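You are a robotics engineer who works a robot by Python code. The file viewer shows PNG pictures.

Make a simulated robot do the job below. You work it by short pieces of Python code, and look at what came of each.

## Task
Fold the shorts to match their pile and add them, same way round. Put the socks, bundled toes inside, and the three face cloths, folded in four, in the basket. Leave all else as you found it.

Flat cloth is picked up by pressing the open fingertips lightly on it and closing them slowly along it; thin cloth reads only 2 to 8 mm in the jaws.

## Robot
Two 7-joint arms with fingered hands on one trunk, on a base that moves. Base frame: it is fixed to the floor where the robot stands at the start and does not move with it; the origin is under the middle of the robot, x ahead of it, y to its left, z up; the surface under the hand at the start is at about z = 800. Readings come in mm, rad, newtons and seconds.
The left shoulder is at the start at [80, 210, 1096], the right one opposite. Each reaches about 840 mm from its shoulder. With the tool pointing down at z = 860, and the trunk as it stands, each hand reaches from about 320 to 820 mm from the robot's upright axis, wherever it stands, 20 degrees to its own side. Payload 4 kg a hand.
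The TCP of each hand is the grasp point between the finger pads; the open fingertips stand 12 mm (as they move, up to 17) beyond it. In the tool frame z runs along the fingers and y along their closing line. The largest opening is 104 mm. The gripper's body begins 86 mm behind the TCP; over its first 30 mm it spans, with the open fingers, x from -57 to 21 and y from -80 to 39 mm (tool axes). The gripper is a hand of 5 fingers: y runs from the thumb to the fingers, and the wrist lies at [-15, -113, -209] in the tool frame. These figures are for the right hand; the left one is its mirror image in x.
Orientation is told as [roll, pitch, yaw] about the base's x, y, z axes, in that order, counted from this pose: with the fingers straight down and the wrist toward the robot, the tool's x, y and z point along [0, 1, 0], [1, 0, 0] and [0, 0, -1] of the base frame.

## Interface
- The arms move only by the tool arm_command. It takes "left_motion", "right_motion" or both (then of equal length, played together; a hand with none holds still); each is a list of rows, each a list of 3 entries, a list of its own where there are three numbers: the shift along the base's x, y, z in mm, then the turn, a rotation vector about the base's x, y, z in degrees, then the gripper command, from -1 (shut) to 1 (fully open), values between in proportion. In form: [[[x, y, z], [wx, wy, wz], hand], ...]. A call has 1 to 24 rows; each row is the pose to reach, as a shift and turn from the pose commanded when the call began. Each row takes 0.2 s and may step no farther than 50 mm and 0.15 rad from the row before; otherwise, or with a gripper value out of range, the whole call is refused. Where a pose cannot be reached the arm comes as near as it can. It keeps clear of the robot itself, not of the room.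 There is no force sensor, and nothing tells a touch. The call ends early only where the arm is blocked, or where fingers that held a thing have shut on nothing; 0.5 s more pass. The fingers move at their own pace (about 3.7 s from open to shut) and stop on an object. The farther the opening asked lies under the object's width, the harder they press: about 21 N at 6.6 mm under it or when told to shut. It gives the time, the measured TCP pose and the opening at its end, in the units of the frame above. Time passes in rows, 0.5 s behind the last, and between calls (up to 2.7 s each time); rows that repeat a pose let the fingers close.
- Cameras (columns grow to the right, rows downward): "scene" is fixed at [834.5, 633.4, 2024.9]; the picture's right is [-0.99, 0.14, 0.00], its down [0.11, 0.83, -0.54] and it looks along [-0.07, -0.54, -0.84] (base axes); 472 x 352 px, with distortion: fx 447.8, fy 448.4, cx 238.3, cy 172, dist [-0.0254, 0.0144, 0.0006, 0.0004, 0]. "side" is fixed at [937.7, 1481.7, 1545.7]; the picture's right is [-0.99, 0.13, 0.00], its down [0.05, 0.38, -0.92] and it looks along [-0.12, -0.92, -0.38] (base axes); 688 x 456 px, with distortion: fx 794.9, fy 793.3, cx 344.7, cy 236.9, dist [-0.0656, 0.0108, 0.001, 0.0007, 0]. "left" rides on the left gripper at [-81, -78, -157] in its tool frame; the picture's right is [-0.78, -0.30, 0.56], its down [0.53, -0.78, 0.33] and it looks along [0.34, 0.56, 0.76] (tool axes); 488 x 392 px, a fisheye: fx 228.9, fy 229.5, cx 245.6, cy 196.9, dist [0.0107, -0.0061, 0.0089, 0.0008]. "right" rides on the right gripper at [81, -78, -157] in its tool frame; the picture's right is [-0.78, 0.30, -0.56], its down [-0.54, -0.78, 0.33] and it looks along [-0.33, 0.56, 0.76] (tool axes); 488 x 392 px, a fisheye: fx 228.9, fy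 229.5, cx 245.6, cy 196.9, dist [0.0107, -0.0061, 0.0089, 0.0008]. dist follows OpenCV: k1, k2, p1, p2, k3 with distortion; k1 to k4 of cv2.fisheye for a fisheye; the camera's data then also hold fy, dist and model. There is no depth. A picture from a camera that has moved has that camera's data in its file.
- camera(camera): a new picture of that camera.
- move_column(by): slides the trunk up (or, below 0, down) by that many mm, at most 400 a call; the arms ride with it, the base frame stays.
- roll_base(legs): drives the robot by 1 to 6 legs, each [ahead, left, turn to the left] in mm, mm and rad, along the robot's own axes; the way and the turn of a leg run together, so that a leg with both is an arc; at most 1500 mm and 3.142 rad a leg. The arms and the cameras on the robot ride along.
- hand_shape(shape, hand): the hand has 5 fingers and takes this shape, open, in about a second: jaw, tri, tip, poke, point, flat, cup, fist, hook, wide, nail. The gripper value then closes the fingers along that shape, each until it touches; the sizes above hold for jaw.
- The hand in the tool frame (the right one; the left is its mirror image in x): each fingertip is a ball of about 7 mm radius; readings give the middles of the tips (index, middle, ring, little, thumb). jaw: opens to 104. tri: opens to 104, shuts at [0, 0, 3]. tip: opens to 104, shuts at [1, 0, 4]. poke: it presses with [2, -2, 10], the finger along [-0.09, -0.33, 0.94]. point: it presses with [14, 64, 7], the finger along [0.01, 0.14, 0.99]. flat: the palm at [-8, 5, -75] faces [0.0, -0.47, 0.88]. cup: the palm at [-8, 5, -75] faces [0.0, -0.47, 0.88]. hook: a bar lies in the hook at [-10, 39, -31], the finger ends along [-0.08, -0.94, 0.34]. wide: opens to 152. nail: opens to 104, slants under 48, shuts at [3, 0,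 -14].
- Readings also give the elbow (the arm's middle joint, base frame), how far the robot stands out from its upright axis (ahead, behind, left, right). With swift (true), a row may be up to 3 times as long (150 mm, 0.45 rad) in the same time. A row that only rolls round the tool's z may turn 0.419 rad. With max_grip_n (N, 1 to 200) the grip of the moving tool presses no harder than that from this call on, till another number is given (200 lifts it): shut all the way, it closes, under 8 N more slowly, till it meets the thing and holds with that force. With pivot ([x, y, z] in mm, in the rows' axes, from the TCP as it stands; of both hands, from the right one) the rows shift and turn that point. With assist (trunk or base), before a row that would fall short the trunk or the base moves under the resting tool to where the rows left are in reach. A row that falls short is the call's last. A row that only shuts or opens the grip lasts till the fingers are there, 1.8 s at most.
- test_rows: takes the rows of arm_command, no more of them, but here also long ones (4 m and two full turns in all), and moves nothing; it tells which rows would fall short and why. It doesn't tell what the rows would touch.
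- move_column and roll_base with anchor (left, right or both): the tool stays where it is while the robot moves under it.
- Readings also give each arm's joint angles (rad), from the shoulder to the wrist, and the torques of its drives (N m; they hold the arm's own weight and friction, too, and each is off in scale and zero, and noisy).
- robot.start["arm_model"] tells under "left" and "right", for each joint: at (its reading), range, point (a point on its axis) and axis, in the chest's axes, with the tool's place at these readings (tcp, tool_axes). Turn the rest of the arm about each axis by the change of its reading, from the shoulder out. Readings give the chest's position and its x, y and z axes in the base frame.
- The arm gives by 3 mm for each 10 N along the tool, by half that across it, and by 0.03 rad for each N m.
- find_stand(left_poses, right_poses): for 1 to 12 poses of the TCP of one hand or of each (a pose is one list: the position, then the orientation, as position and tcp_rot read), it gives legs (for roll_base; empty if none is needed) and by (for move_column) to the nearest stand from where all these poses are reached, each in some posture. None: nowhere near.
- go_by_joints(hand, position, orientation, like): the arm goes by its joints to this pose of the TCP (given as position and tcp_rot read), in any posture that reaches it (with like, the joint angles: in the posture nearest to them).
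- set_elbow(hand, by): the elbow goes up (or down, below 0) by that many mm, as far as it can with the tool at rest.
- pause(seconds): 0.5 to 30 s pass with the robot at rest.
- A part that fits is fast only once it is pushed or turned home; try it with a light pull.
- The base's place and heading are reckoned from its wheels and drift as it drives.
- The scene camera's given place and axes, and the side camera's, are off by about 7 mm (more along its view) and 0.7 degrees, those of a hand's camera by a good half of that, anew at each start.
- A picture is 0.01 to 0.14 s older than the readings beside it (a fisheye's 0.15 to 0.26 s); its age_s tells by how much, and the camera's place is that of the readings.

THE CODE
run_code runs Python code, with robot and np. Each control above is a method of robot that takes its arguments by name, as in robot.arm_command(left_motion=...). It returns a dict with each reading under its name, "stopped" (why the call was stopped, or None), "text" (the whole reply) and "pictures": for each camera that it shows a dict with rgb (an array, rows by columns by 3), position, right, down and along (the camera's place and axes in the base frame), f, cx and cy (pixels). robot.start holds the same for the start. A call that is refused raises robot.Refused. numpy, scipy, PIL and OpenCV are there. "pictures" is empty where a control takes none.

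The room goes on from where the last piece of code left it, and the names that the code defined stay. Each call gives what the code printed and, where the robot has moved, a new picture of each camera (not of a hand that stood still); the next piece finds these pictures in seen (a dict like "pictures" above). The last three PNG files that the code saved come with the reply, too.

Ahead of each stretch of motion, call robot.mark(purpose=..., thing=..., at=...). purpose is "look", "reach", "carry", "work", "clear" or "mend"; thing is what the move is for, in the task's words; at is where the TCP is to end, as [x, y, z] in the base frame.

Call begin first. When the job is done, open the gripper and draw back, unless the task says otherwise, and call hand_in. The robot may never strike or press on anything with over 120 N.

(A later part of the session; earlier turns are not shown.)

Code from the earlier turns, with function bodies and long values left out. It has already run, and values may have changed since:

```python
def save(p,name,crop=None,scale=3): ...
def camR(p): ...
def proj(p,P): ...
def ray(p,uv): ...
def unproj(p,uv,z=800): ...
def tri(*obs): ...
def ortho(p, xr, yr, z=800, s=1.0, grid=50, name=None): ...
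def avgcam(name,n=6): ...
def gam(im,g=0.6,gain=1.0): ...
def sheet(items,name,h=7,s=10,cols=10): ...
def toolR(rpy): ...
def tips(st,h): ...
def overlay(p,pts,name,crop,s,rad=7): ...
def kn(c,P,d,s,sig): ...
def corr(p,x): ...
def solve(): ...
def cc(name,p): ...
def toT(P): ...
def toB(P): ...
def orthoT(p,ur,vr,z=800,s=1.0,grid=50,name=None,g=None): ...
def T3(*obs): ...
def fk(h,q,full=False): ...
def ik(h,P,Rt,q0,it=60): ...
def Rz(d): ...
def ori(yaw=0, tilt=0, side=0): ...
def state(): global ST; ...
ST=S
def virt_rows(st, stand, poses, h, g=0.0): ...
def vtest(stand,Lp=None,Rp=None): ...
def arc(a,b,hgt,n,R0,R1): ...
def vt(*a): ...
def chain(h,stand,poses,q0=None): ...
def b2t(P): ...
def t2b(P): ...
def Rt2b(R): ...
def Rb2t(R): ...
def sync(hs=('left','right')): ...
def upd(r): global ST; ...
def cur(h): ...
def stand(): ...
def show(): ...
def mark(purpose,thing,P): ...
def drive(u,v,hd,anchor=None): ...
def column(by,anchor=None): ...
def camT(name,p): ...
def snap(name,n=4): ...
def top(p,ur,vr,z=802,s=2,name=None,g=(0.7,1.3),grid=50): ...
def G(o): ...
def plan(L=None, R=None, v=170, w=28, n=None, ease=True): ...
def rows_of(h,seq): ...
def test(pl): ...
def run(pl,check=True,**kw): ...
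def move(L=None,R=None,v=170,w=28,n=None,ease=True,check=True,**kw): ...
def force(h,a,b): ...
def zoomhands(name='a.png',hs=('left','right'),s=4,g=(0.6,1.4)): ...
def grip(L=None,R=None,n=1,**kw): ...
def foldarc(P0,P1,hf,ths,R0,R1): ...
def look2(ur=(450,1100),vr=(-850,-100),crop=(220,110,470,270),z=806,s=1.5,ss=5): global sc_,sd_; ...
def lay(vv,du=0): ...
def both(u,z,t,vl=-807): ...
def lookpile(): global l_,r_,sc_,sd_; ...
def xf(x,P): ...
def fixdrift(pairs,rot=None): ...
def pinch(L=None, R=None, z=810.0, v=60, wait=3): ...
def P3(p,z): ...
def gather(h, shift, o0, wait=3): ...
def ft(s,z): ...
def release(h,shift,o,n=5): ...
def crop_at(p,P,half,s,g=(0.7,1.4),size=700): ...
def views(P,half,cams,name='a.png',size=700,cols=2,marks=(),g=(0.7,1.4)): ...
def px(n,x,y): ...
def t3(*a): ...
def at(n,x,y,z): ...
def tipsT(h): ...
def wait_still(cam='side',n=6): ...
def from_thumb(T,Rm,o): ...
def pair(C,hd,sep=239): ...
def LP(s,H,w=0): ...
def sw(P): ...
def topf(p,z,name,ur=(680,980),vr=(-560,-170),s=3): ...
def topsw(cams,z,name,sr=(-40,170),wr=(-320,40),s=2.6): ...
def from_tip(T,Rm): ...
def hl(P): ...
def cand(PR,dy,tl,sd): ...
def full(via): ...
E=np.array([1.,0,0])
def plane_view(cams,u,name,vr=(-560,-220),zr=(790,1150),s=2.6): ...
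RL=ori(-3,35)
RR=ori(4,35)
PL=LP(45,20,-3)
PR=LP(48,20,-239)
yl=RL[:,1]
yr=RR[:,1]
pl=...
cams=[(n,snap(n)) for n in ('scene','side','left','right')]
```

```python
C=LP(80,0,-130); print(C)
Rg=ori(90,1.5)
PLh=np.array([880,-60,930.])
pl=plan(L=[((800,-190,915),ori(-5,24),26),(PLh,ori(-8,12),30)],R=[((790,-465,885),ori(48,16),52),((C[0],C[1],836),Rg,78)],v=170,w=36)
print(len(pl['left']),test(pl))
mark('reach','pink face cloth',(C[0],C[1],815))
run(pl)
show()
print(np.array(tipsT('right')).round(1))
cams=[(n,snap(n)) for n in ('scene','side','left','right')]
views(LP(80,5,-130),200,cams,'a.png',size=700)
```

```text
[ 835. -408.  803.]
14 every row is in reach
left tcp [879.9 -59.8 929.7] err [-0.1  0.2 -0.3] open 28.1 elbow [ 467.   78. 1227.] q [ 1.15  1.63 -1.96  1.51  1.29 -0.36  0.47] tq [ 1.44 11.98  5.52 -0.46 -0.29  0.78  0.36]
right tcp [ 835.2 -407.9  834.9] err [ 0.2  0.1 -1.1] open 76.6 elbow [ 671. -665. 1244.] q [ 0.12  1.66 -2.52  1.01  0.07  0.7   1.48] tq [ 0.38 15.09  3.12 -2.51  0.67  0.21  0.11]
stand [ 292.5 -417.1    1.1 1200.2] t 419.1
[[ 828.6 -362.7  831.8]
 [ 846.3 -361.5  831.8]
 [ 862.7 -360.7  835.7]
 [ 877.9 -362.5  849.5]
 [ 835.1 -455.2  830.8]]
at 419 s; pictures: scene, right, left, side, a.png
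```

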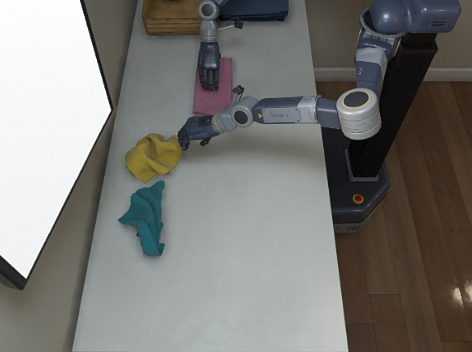

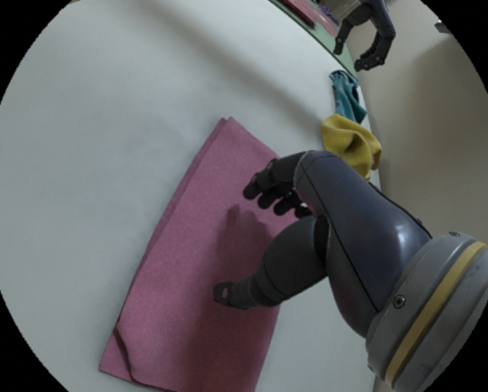

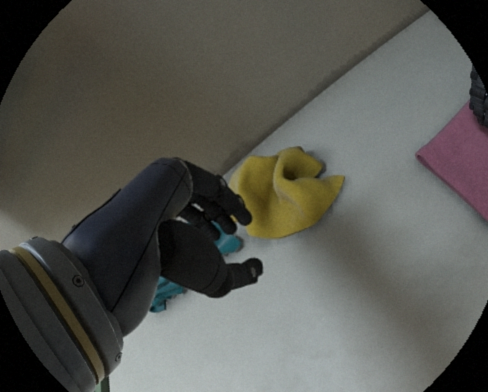

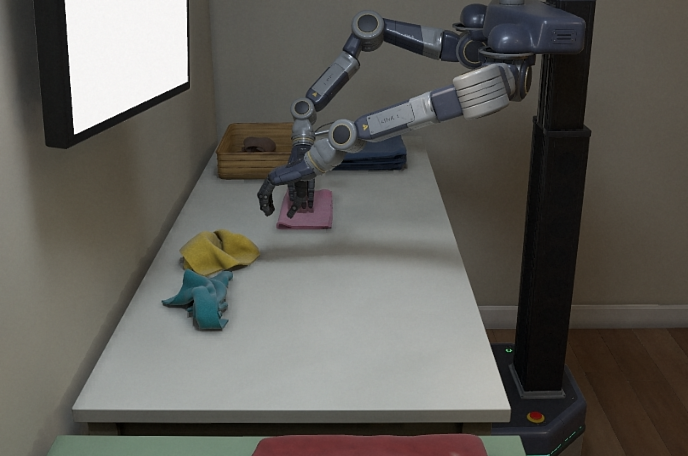

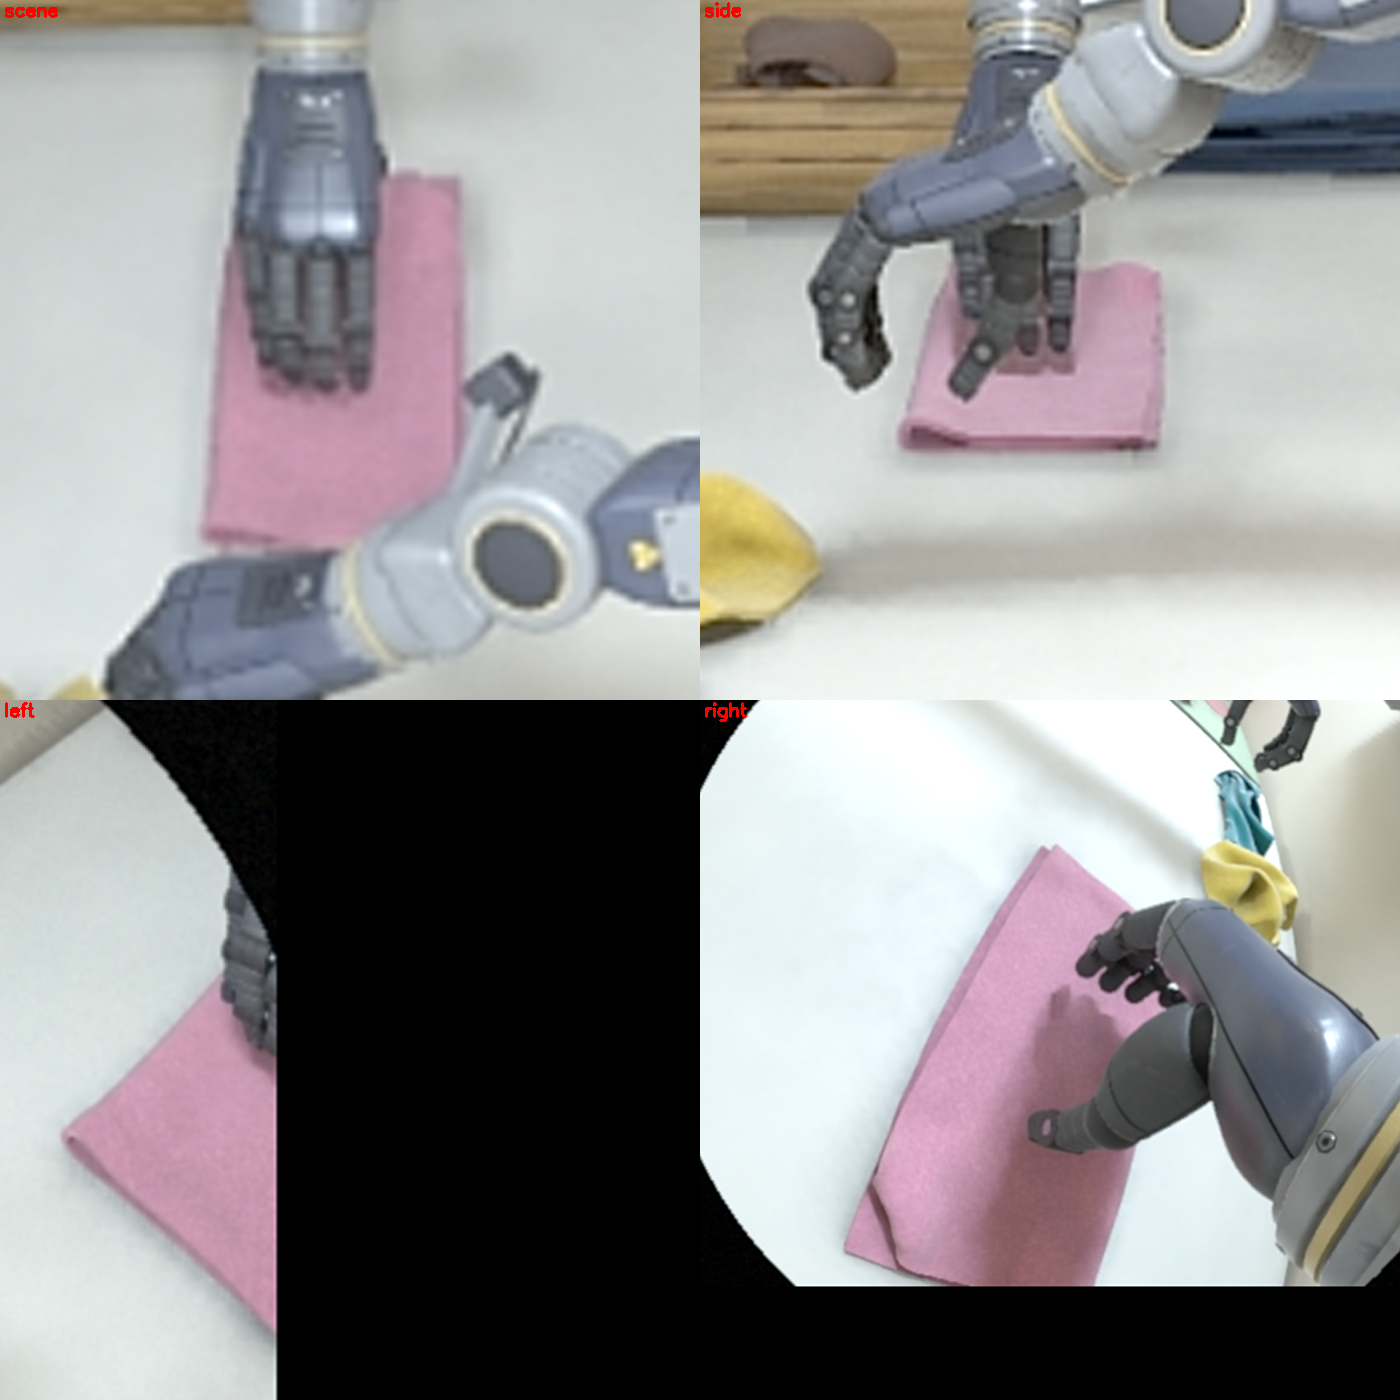

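```python
s0=dict(ST)
mark('reach','pink face cloth',(C[0],C[1],814.5))
move(R=[((C[0],C[1],814.5),Rg,78)],v=50,n=3)
print(np.array(tipsT('right')).round(1)[:,2]-7, force('right',s0,ST).round(1))
mark('work','pink face cloth',(C[0],C[1],865))
run({'right':gather('right',(0,0,0),78,wait=3)},check=False,max_grip_n=12)
print(np.array(tipsT('right')).round(1), force('right',s0,ST).round(1)); show()
cams=[(n,snap(n)) for n in ('scene','side','left','right')]
views(LP(80,15,-130),160,cams,'a.png',size=700)
```

```text
[806.6 806.3 810.2 823.9 805.2] [-1.4 -1.2  7.2]
[[ 829.7 -390.7  812.8]
 [ 847.1 -390.4  813.3]
 [ 864.3 -393.2  816.5]
 [ 878.9 -391.3  828.1]
 [ 834.6 -415.4  814.9]] [0.4 0.6 4.7]
left tcp [879.4 -60.  930.2] err [-0.6 -0.   0.2] open 28.1 elbow [ 468.   79. 1228.] q [ 1.14  1.63 -1.96  1.51  1.28 -0.35  0.48] tq [ 1.26 12.16  5.56 -0.28 -0.21  0.86  0.3 ]
right tcp [ 835.9 -406.4  815.7] err [0.9 1.6 1.2] open 20.1 elbow [ 672. -672. 1219.] q [ 0.14  1.57 -2.44  0.95 -0.05  0.69  1.52] tq [ 0.74 12.9   1.8  -1.82  0.18  0.05  0.06]
stand [ 292.5 -417.1    1.1 1202.4] t 425.3
at 425 s; pictures: scene, right, side, a.png
```

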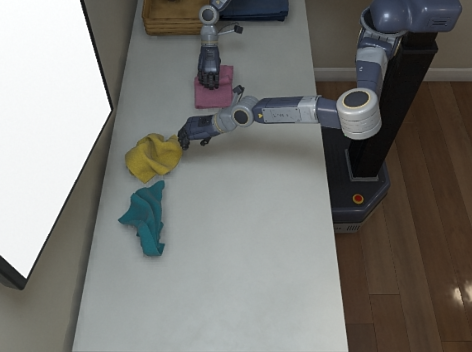

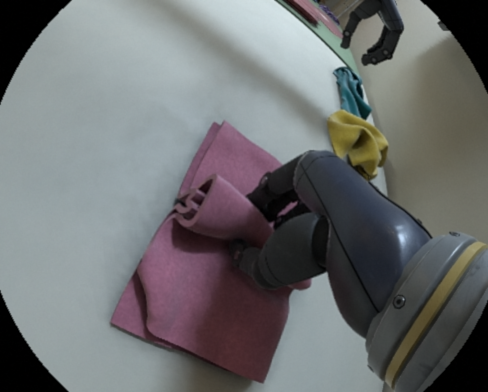

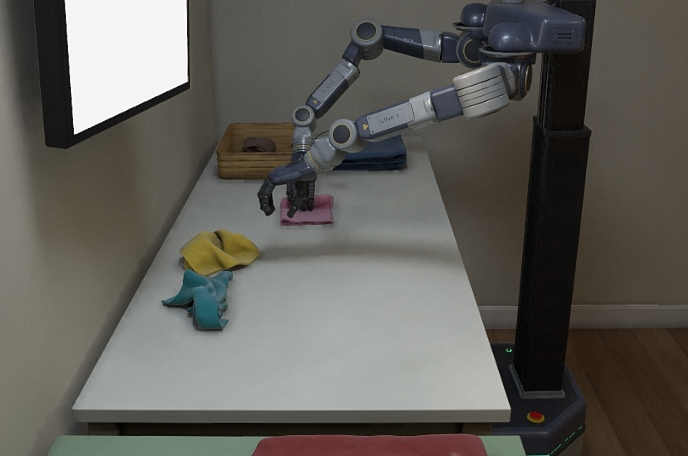

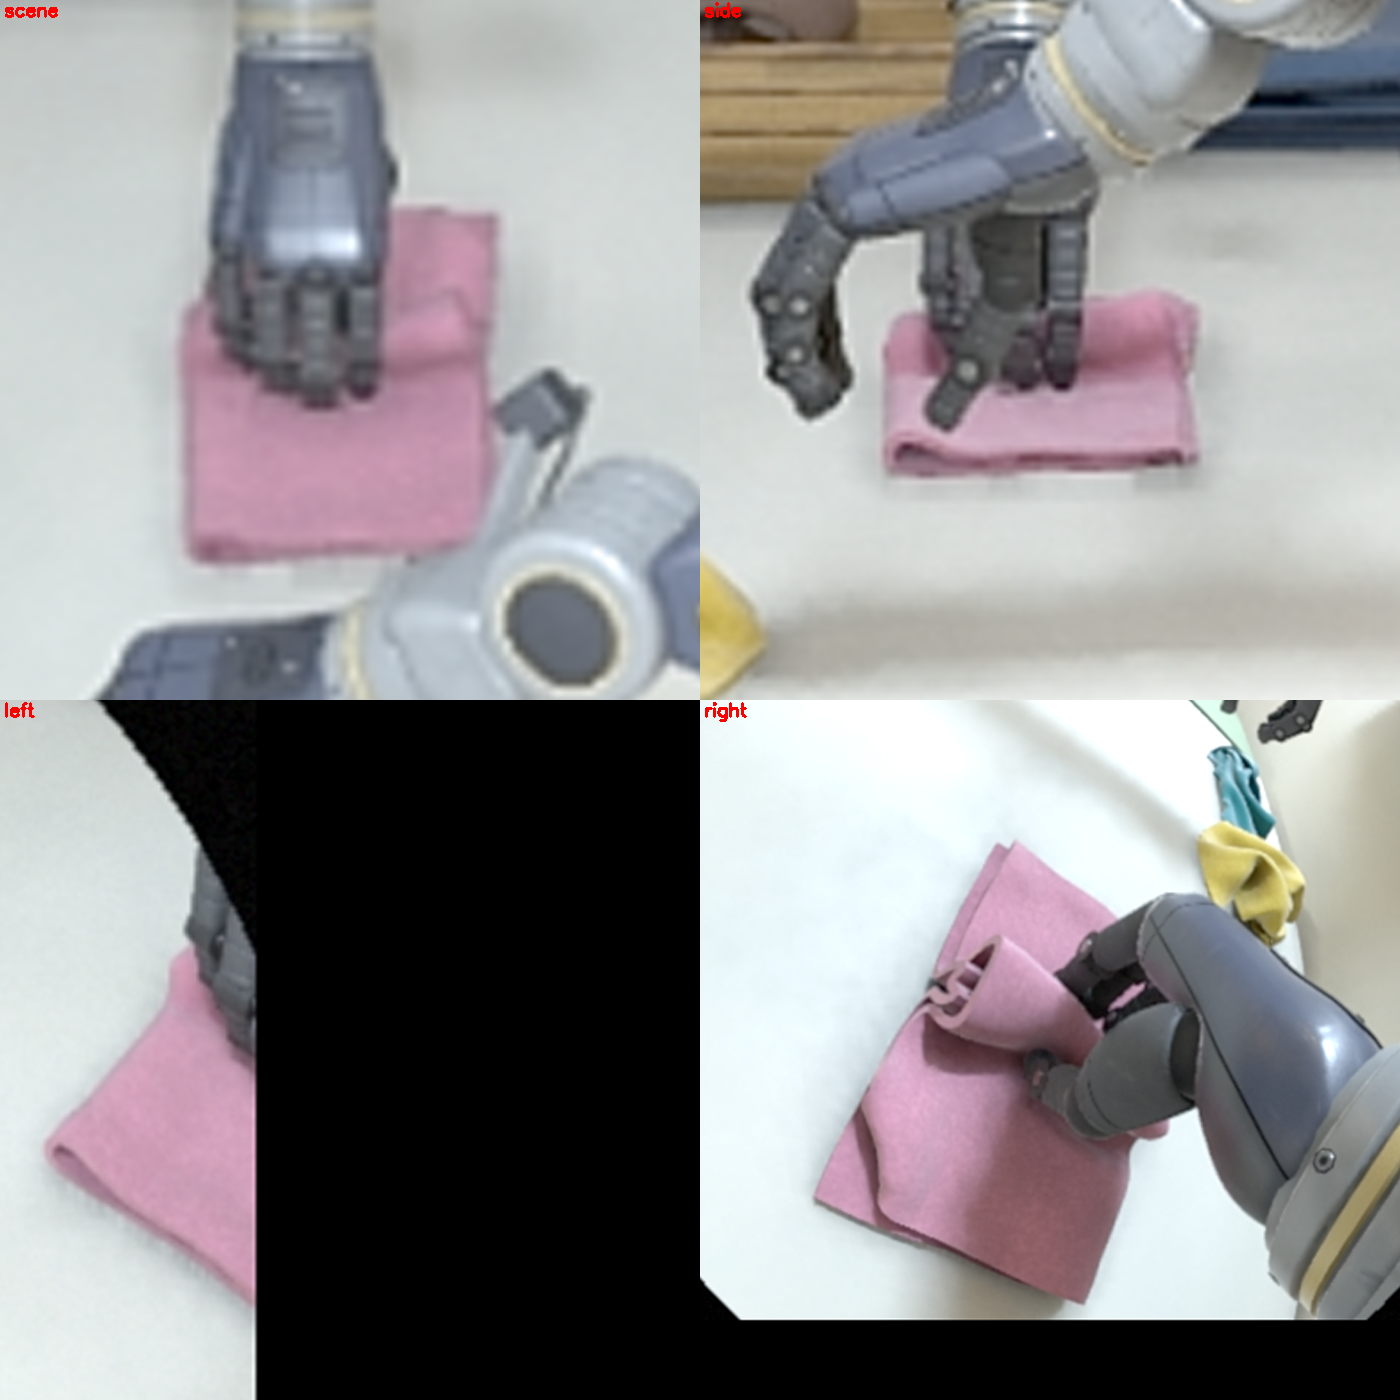

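```python
views((785,-408,820),45,[cams[3]],'a.png',size=900,cols=1)
```

```text
at 425 s; pictures: a.png
```

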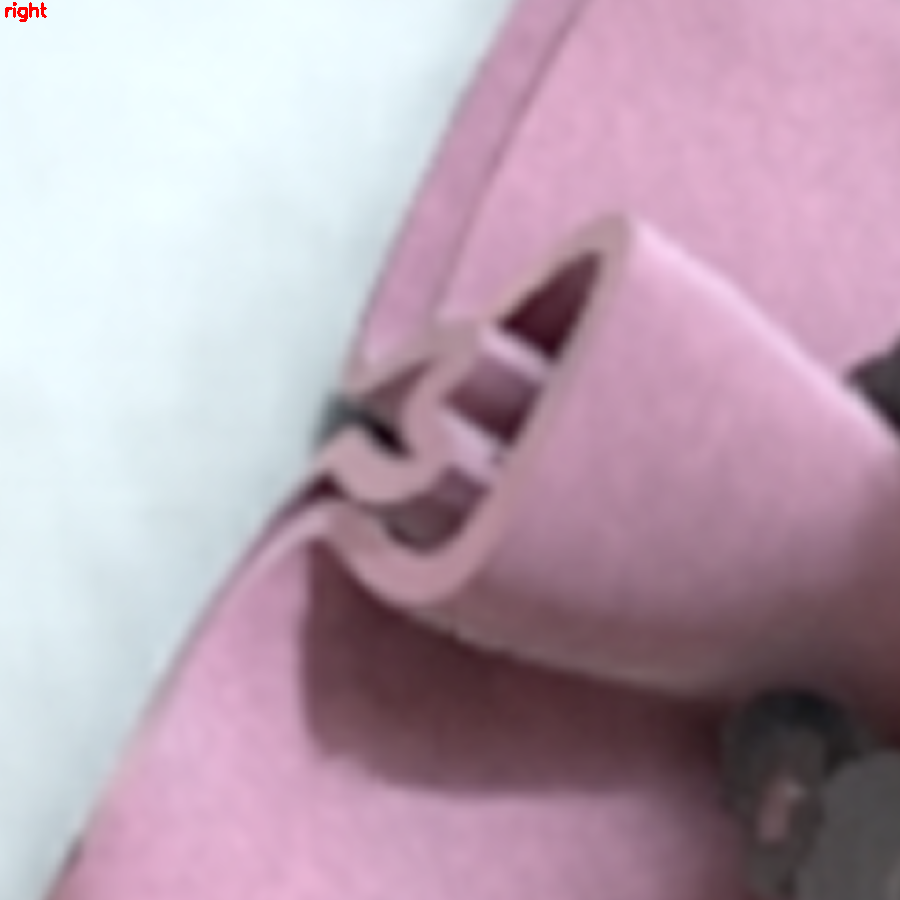

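```python
mark('work','pink face cloth',(C[0],C[1],940))
move(R=[((C[0],C[1],880),Rg,None)],v=70)
show()
cams=[(n,snap(n)) for n in ('scene','side','left','right')]
views((C[0],C[1],850),130,cams,'a.png',size=700)
```

```text
left tcp [879.7 -60.1 930.2] err [-0.3 -0.1  0.2] open 28.1 elbow [ 467.   79. 1227.] q [ 1.15  1.64 -1.96  1.51  1.29 -0.36  0.47] tq [ 1.4  12.25  5.41 -0.46 -0.22  0.86  0.3 ]
right tcp [ 835.6 -408.   879.2] err [ 0.6  0.  -0.8] open 19.5 elbow [ 661. -704. 1244.] q [ 0.25  1.68 -2.25  1.08 -0.33  0.75  1.76] tq [ 0.83 14.29  4.2  -2.13  0.85  0.06  0.08]
stand [ 292.5 -417.1    1.1 1199.6] t 426.9
at 427 s; pictures: scene, right, side, a.png
```

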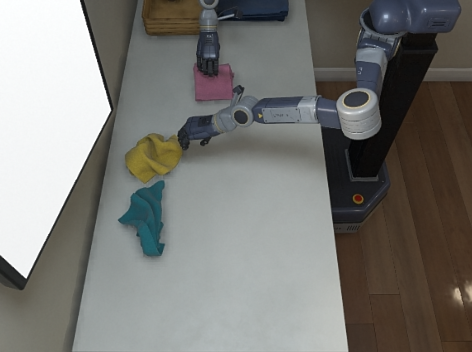

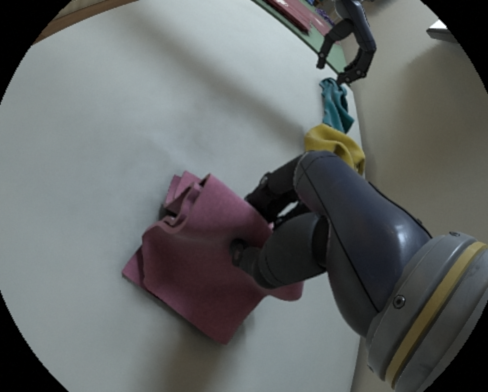

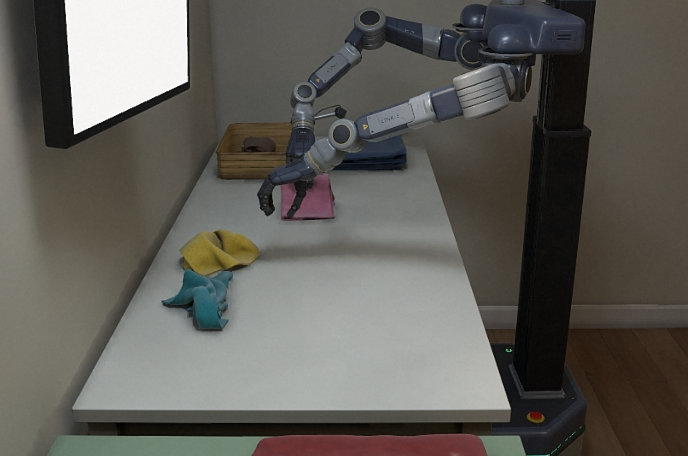

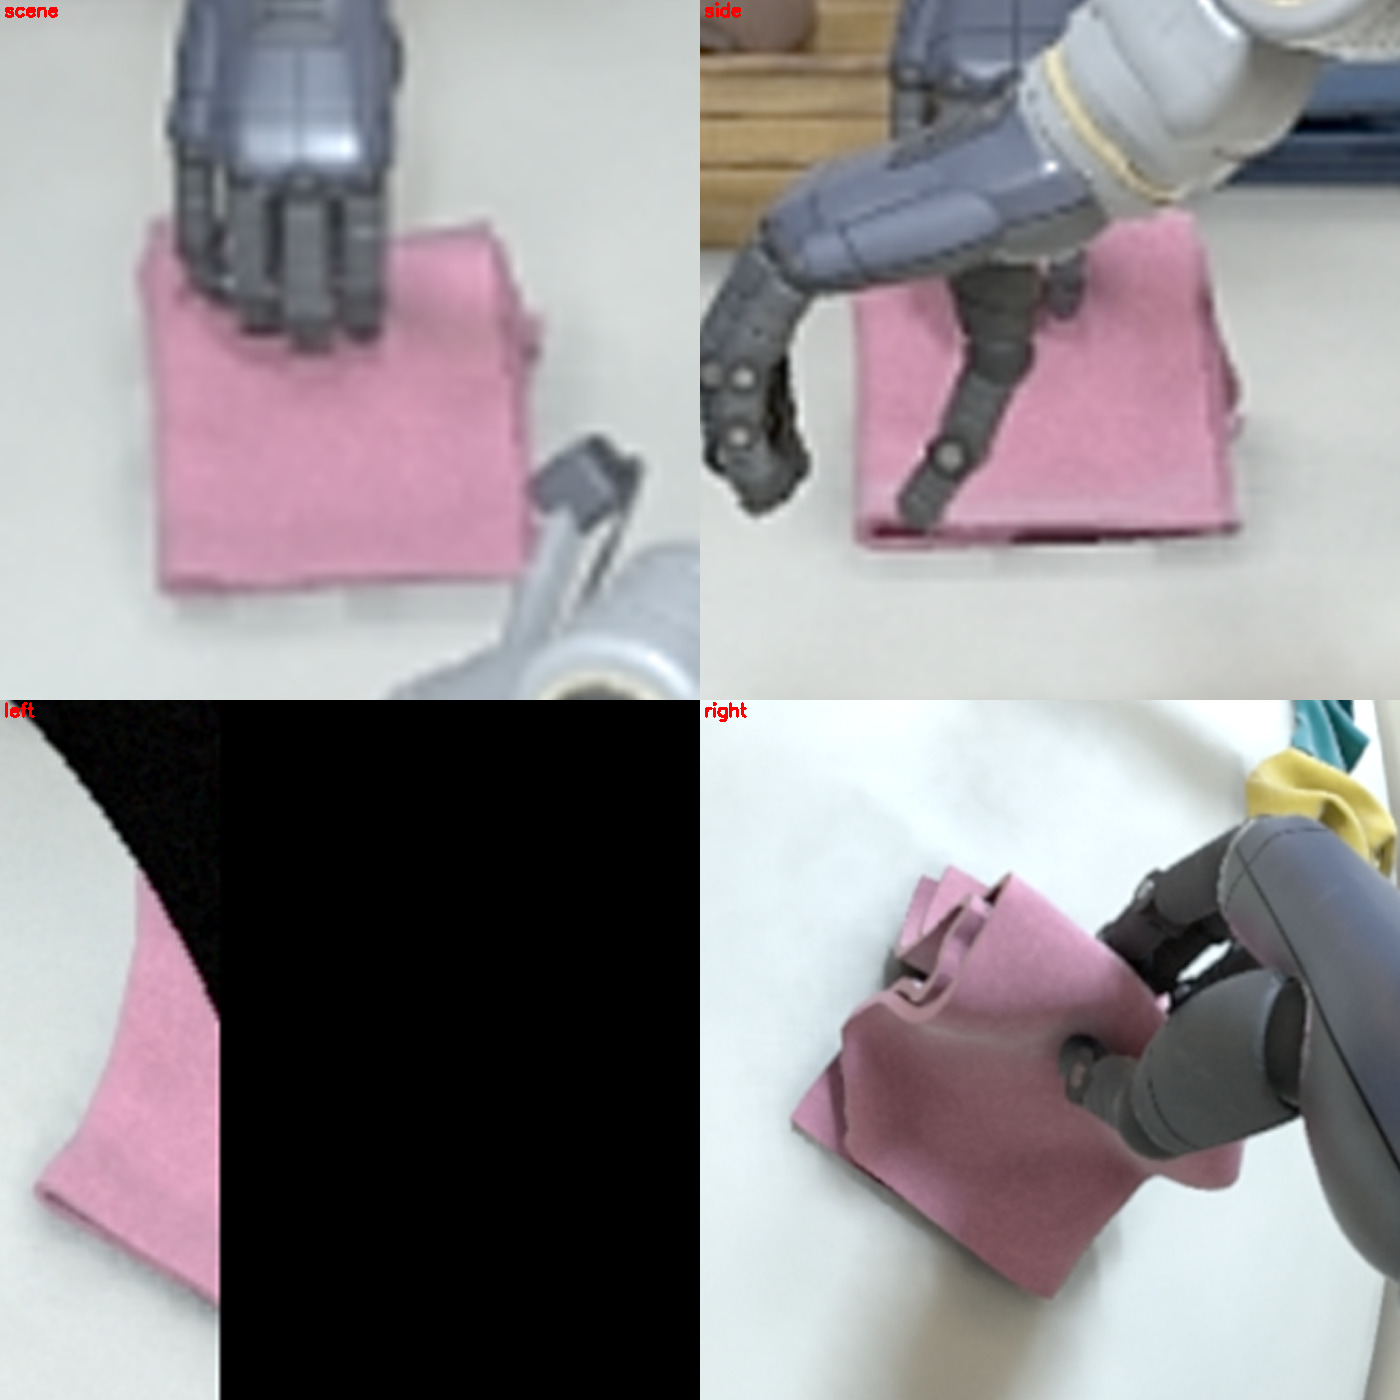

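```python
mark('carry','pink face cloth',(1020,-778,830))
pl=plan(R=[((838,-412,950),ori(84,1.5),None),((865,-520,1015),ori(52,1),None),((905,-690,1020),ori(14,0),None),((935,-776,1005),ori(0,0),None),((936,-778,965),ori(0,0),None)],v=150,w=30)
print(len(pl['right']),test(pl))
run(pl)
show()
cams=[(n,snap(n)) for n in ('scene','side','right')]
views((936,-778,910),130,cams,'a.png',size=700,cols=3)
```

```text
20 every row is in reach
left tcp [879.7 -60.8 930.4] err [-0.3 -0.8  0.4] open 28.1 elbow [ 467.   78. 1228.] q [ 1.15  1.64 -1.96  1.51  1.29 -0.36  0.47] tq [ 1.35 11.88  5.31 -0.78 -0.2   0.84  0.3 ]
right tcp [ 936.8 -778.5  964.1] err [ 0.8 -0.5 -0.9] open 11.6 elbow [ 568. -759. 1013.] q [ 0.6   0.96 -0.39  1.18 -2.68  1.44  3.  ] tq [ 0.7  14.01  1.76  5.29  0.03 -0.89  0.2 ]
stand [ 292.5 -417.1    1.1 1199.5] t 433.9
at 436 s; pictures: scene, right, side
```

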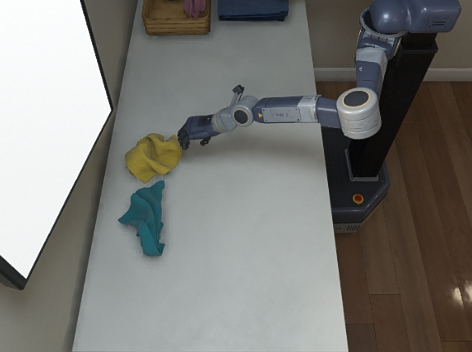

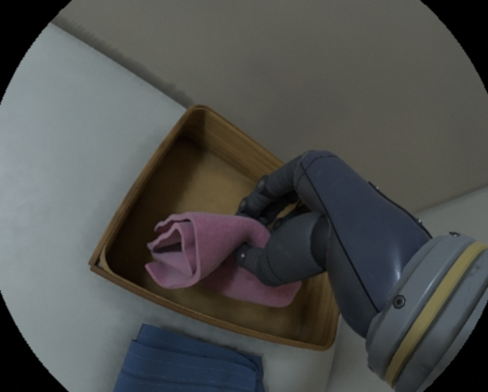

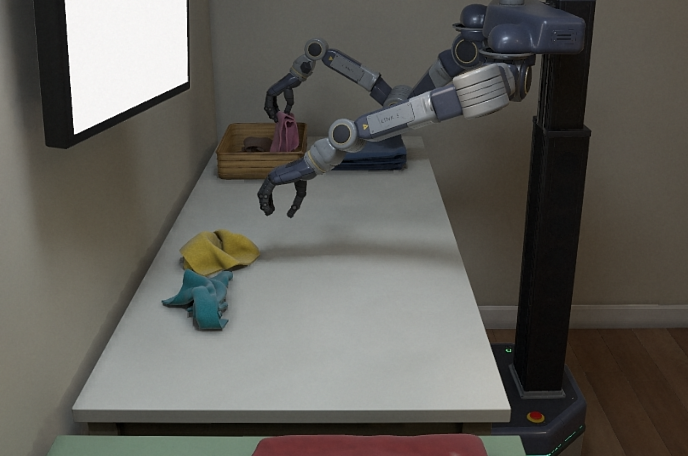

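```python
cams=[(n,snap(n)) for n in ('scene','side','right')]
views((930,-760,915),110,cams[1:],'c.png',size=850,cols=2)
show(); print(np.array(tipsT('right')).round(1))
```

```text
left tcp [879.7 -60.8 930.4] err [-0.3 -0.8  0.4] open 28.1 elbow [ 467.   78. 1228.] q [ 1.15  1.64 -1.96  1.51  1.29 -0.36  0.47] tq [ 1.35 11.88  5.31 -0.78 -0.2   0.84  0.3 ]
right tcp [ 936.8 -778.5  964.1] err [ 0.8 -0.5 -0.9] open 11.6 elbow [ 568. -759. 1013.] q [ 0.6   0.96 -0.39  1.18 -2.68  1.44  3.  ] tq [ 0.7  14.01  1.76  5.29  0.03 -0.89  0.2 ]
stand [ 292.5 -417.1    1.1 1199.5] t 433.9
[[ 948.7 -771.6  960.7]
 [ 951.1 -788.7  960.8]
 [ 946.6 -805.4  963.1]
 [ 946.6 -821.4  976.9]
 [ 928.2 -781.9  962.6]]
at 436 s; pictures: c.png
```

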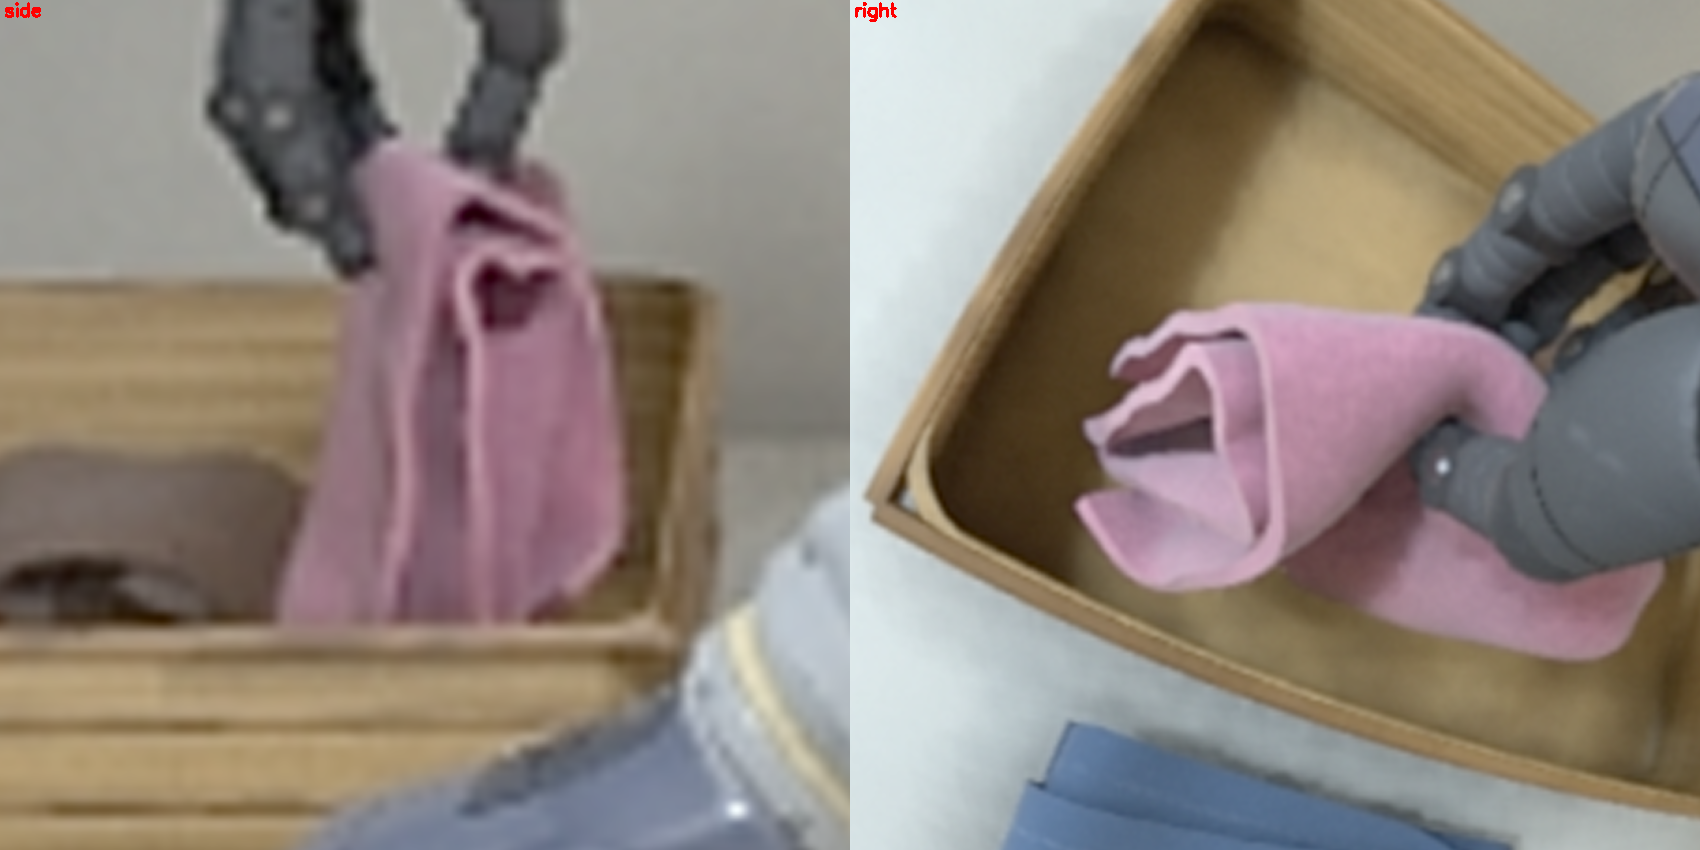

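```python
print([ (j['range']) for j in robot.start['arm_model']['right']['joints']] if 'joints' in robot.start['arm_model']['right'] else robot.start['arm_model']['right'].keys())
for tl in (-15,-10,-5,0):
    pl=plan(R=[((922,-778,930),ori(0,tl),None),((925,-778,910),ori(0,tl),None),((965,-778,898),ori(0,tl),None),((1005,-778,866),ori(0,tl*.6),None),((1030,-778,832),ori(0,tl*.3),None)],v=90)
    print(tl,len(pl['right']),test(pl))
```

```text
dict_keys(['at', 'range', 'point', 'axis', 'slides', 'tcp', 'tool_axes'])
-15 13 every row is in reach
-10 12 every row is in reach
-5 12 every row is in reach
0 12 every row is in reach
at 436 s; pictures: scene, side
```

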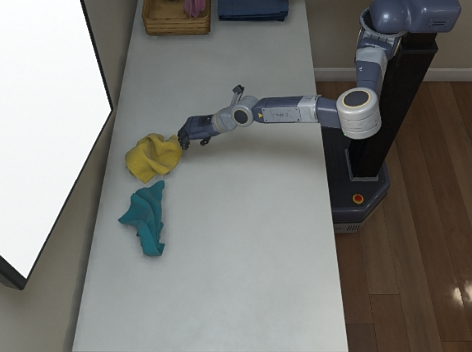

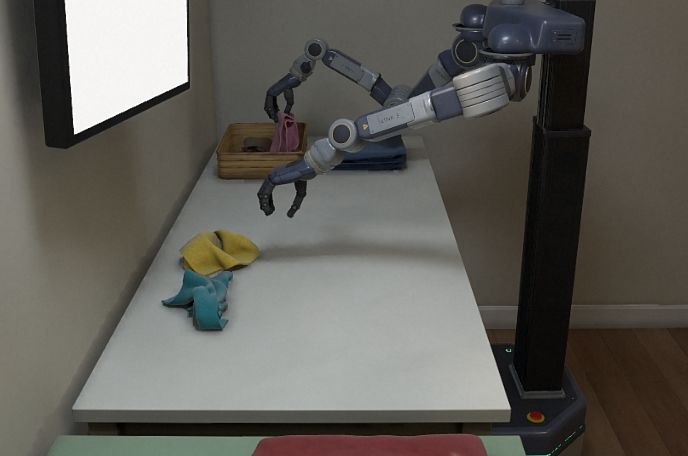

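```python
tl=-12
mark('carry','pink face cloth',(1030,-778,832))
move(R=[((928,-778,932),ori(0,tl*.8),None),((930,-778,911),ori(0,tl),None),((955,-778,902),ori(0,tl),None),((985,-778,886),ori(0,tl),None)],v=80)
show()
cams=[(n,snap(n)) for n in ('scene','side','right')]
views((950,-770,850),130,[cams[0],cams[2]],'c.png',size=850,cols=2)
```

```text
left tcp [879.6 -60.8 930.2] err [-0.4 -0.8  0.2] open 28.1 elbow [ 467.   78. 1228.] q [ 1.15  1.64 -1.97  1.51  1.28 -0.35  0.48] tq [ 1.58 12.83  5.58 -0.45 -0.17  0.85  0.26]
right tcp [ 985.8 -778.4  885. ] err [ 0.8 -0.4 -1. ] open 10.9 elbow [ 620. -743. 1074.] q [ 0.45  1.2  -0.48  0.5  -2.6   1.21  2.92] tq [ 0.41 17.14  1.14  5.11  0.22 -0.54  0.07]
stand [ 292.5 -417.1    1.1 1200.7] t 438.7
at 439 s; pictures: scene, right, side, c.png
```

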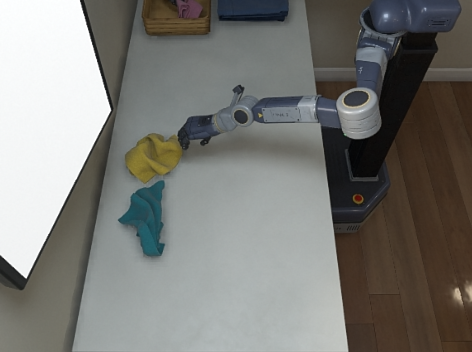

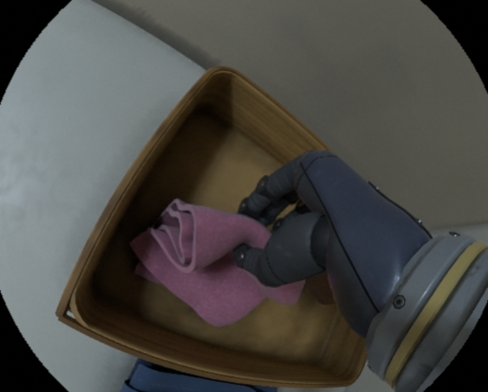

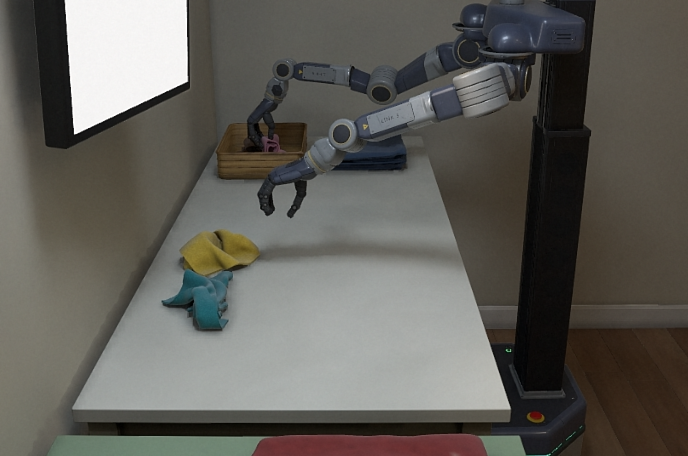

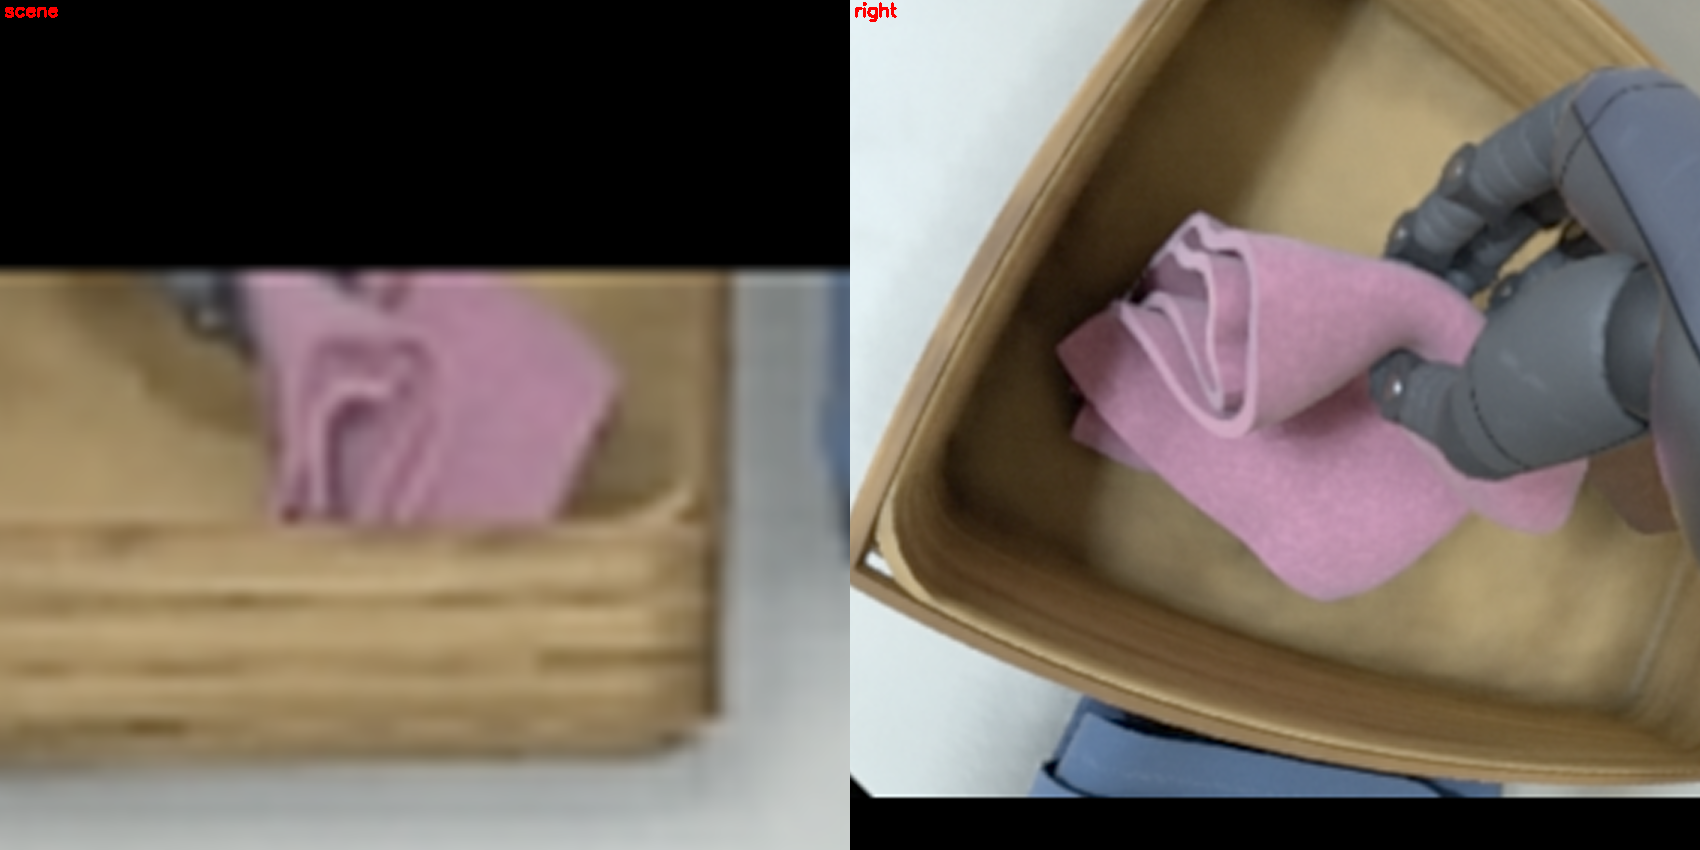

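```python
top(cams[2][1],(850,1130),(-930,-670),z=814,s=3,name='c.png',grid=20);
```

```text
at 439 s; pictures: c.png
```

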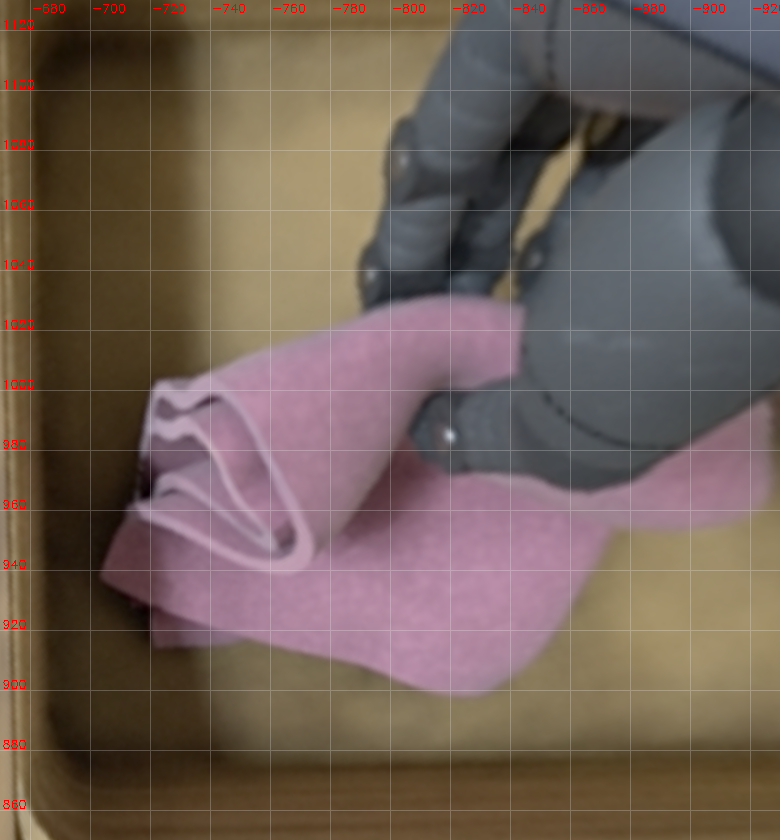

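```python
mark('carry','pink face cloth',(1036,-780,832))
pl=plan(R=[((1016,-779,862),ori(0,-8),None),((1036,-780,832),ori(0,-2),None)],v=70)
print(test(pl)); run(pl)
show()
cams=[(n,snap(n)) for n in ('scene','right')]
views((990,-770,830),130,cams,'c.png',size=850,cols=2)
```

```text
every row is in reach
left tcp [879.6 -60.7 930.3] err [-0.4 -0.7  0.3] open 28.1 elbow [ 467.   78. 1228.] q [ 1.15  1.64 -1.97  1.51  1.28 -0.35  0.48] tq [ 1.48 12.13  5.55 -0.57 -0.22  0.84  0.29]
right tcp [1037.5 -780.3  831.8] err [ 1.5 -0.3 -0.2] open 10.9 elbow [ 642. -717. 1098.] q [ 0.34  1.28 -0.41  0.06 -2.5   0.76  2.72] tq [ 0.5  16.5  -0.3   5.73  0.25 -0.58  0.2 ]
stand [ 292.5 -417.1    1.1 1200.7] t 440.7
at 441 s; pictures: scene, right, side, c.png
```

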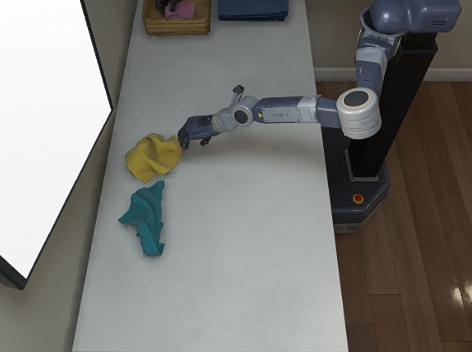

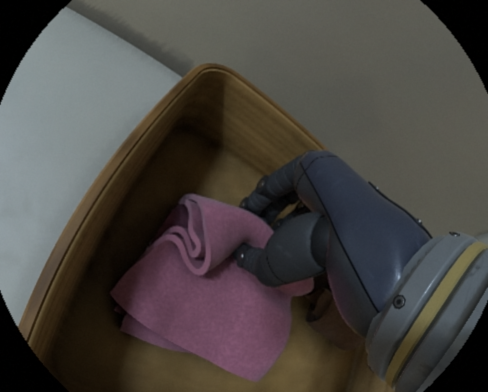

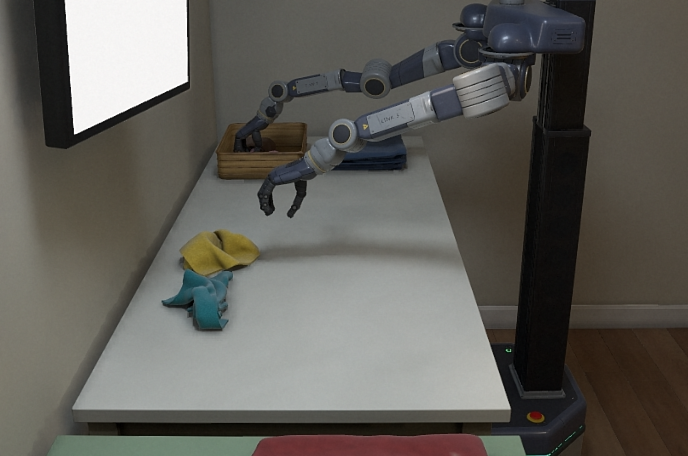

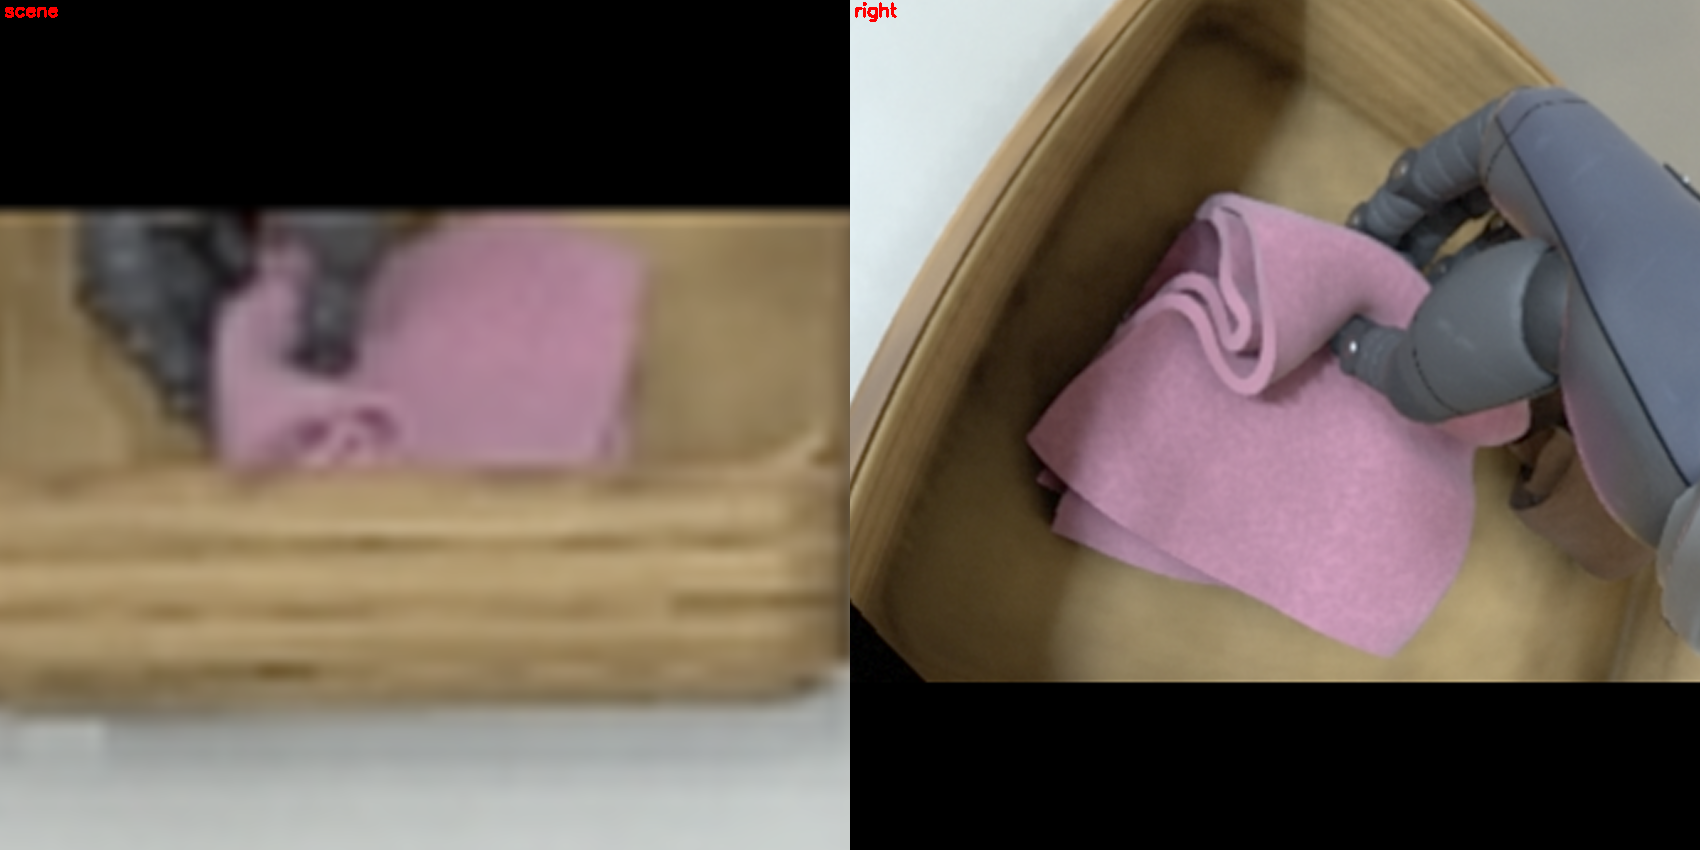

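```python
mark('clear','pink face cloth',(1062,-780,838))
pl=plan(R=[((1038,-780,832),ori(0,-1),12),((1050,-780,833),ori(0,4),26),((1060,-780,837),ori(0,8),38)],n=7,ease=False)
pl['right']+=pl['right'][-1:]
print(test(pl)); run(pl,max_grip_n=200)
show(); print(np.array(tipsT('right')).round(1))
cams=[(n,snap(n)) for n in ('scene','right')]
views((990,-770,830),130,cams,'c.png',size=850,cols=2)
```

```text
every row is in reach
left tcp [879.7 -60.7 930.3] err [-0.3 -0.7  0.3] open 28.1 elbow [ 467.   78. 1228.] q [ 1.15  1.64 -1.96  1.51  1.28 -0.35  0.48] tq [ 1.39 12.43  5.64 -0.53 -0.19  0.82  0.29]
right tcp [1060.2 -780.4  835.8] err [ 0.2 -0.4 -1.2] open 37.6 elbow [ 627. -723. 1070.] q [ 0.37  1.18 -0.38  0.21 -2.45  0.63  2.67] tq [ 0.56 16.81  0.12  6.24  0.31 -0.73  0.12]
stand [ 292.5 -417.1    1.1 1200.7] t 443.4
[[1086.3 -773.9  834.7]
 [1086.6 -791.2  835.7]
 [1086.6 -808.7  838.7]
 [1086.1 -823.3  851.2]
 [1034.1 -780.1  829.5]]
at 443 s; pictures: scene, right, side, c.png
```

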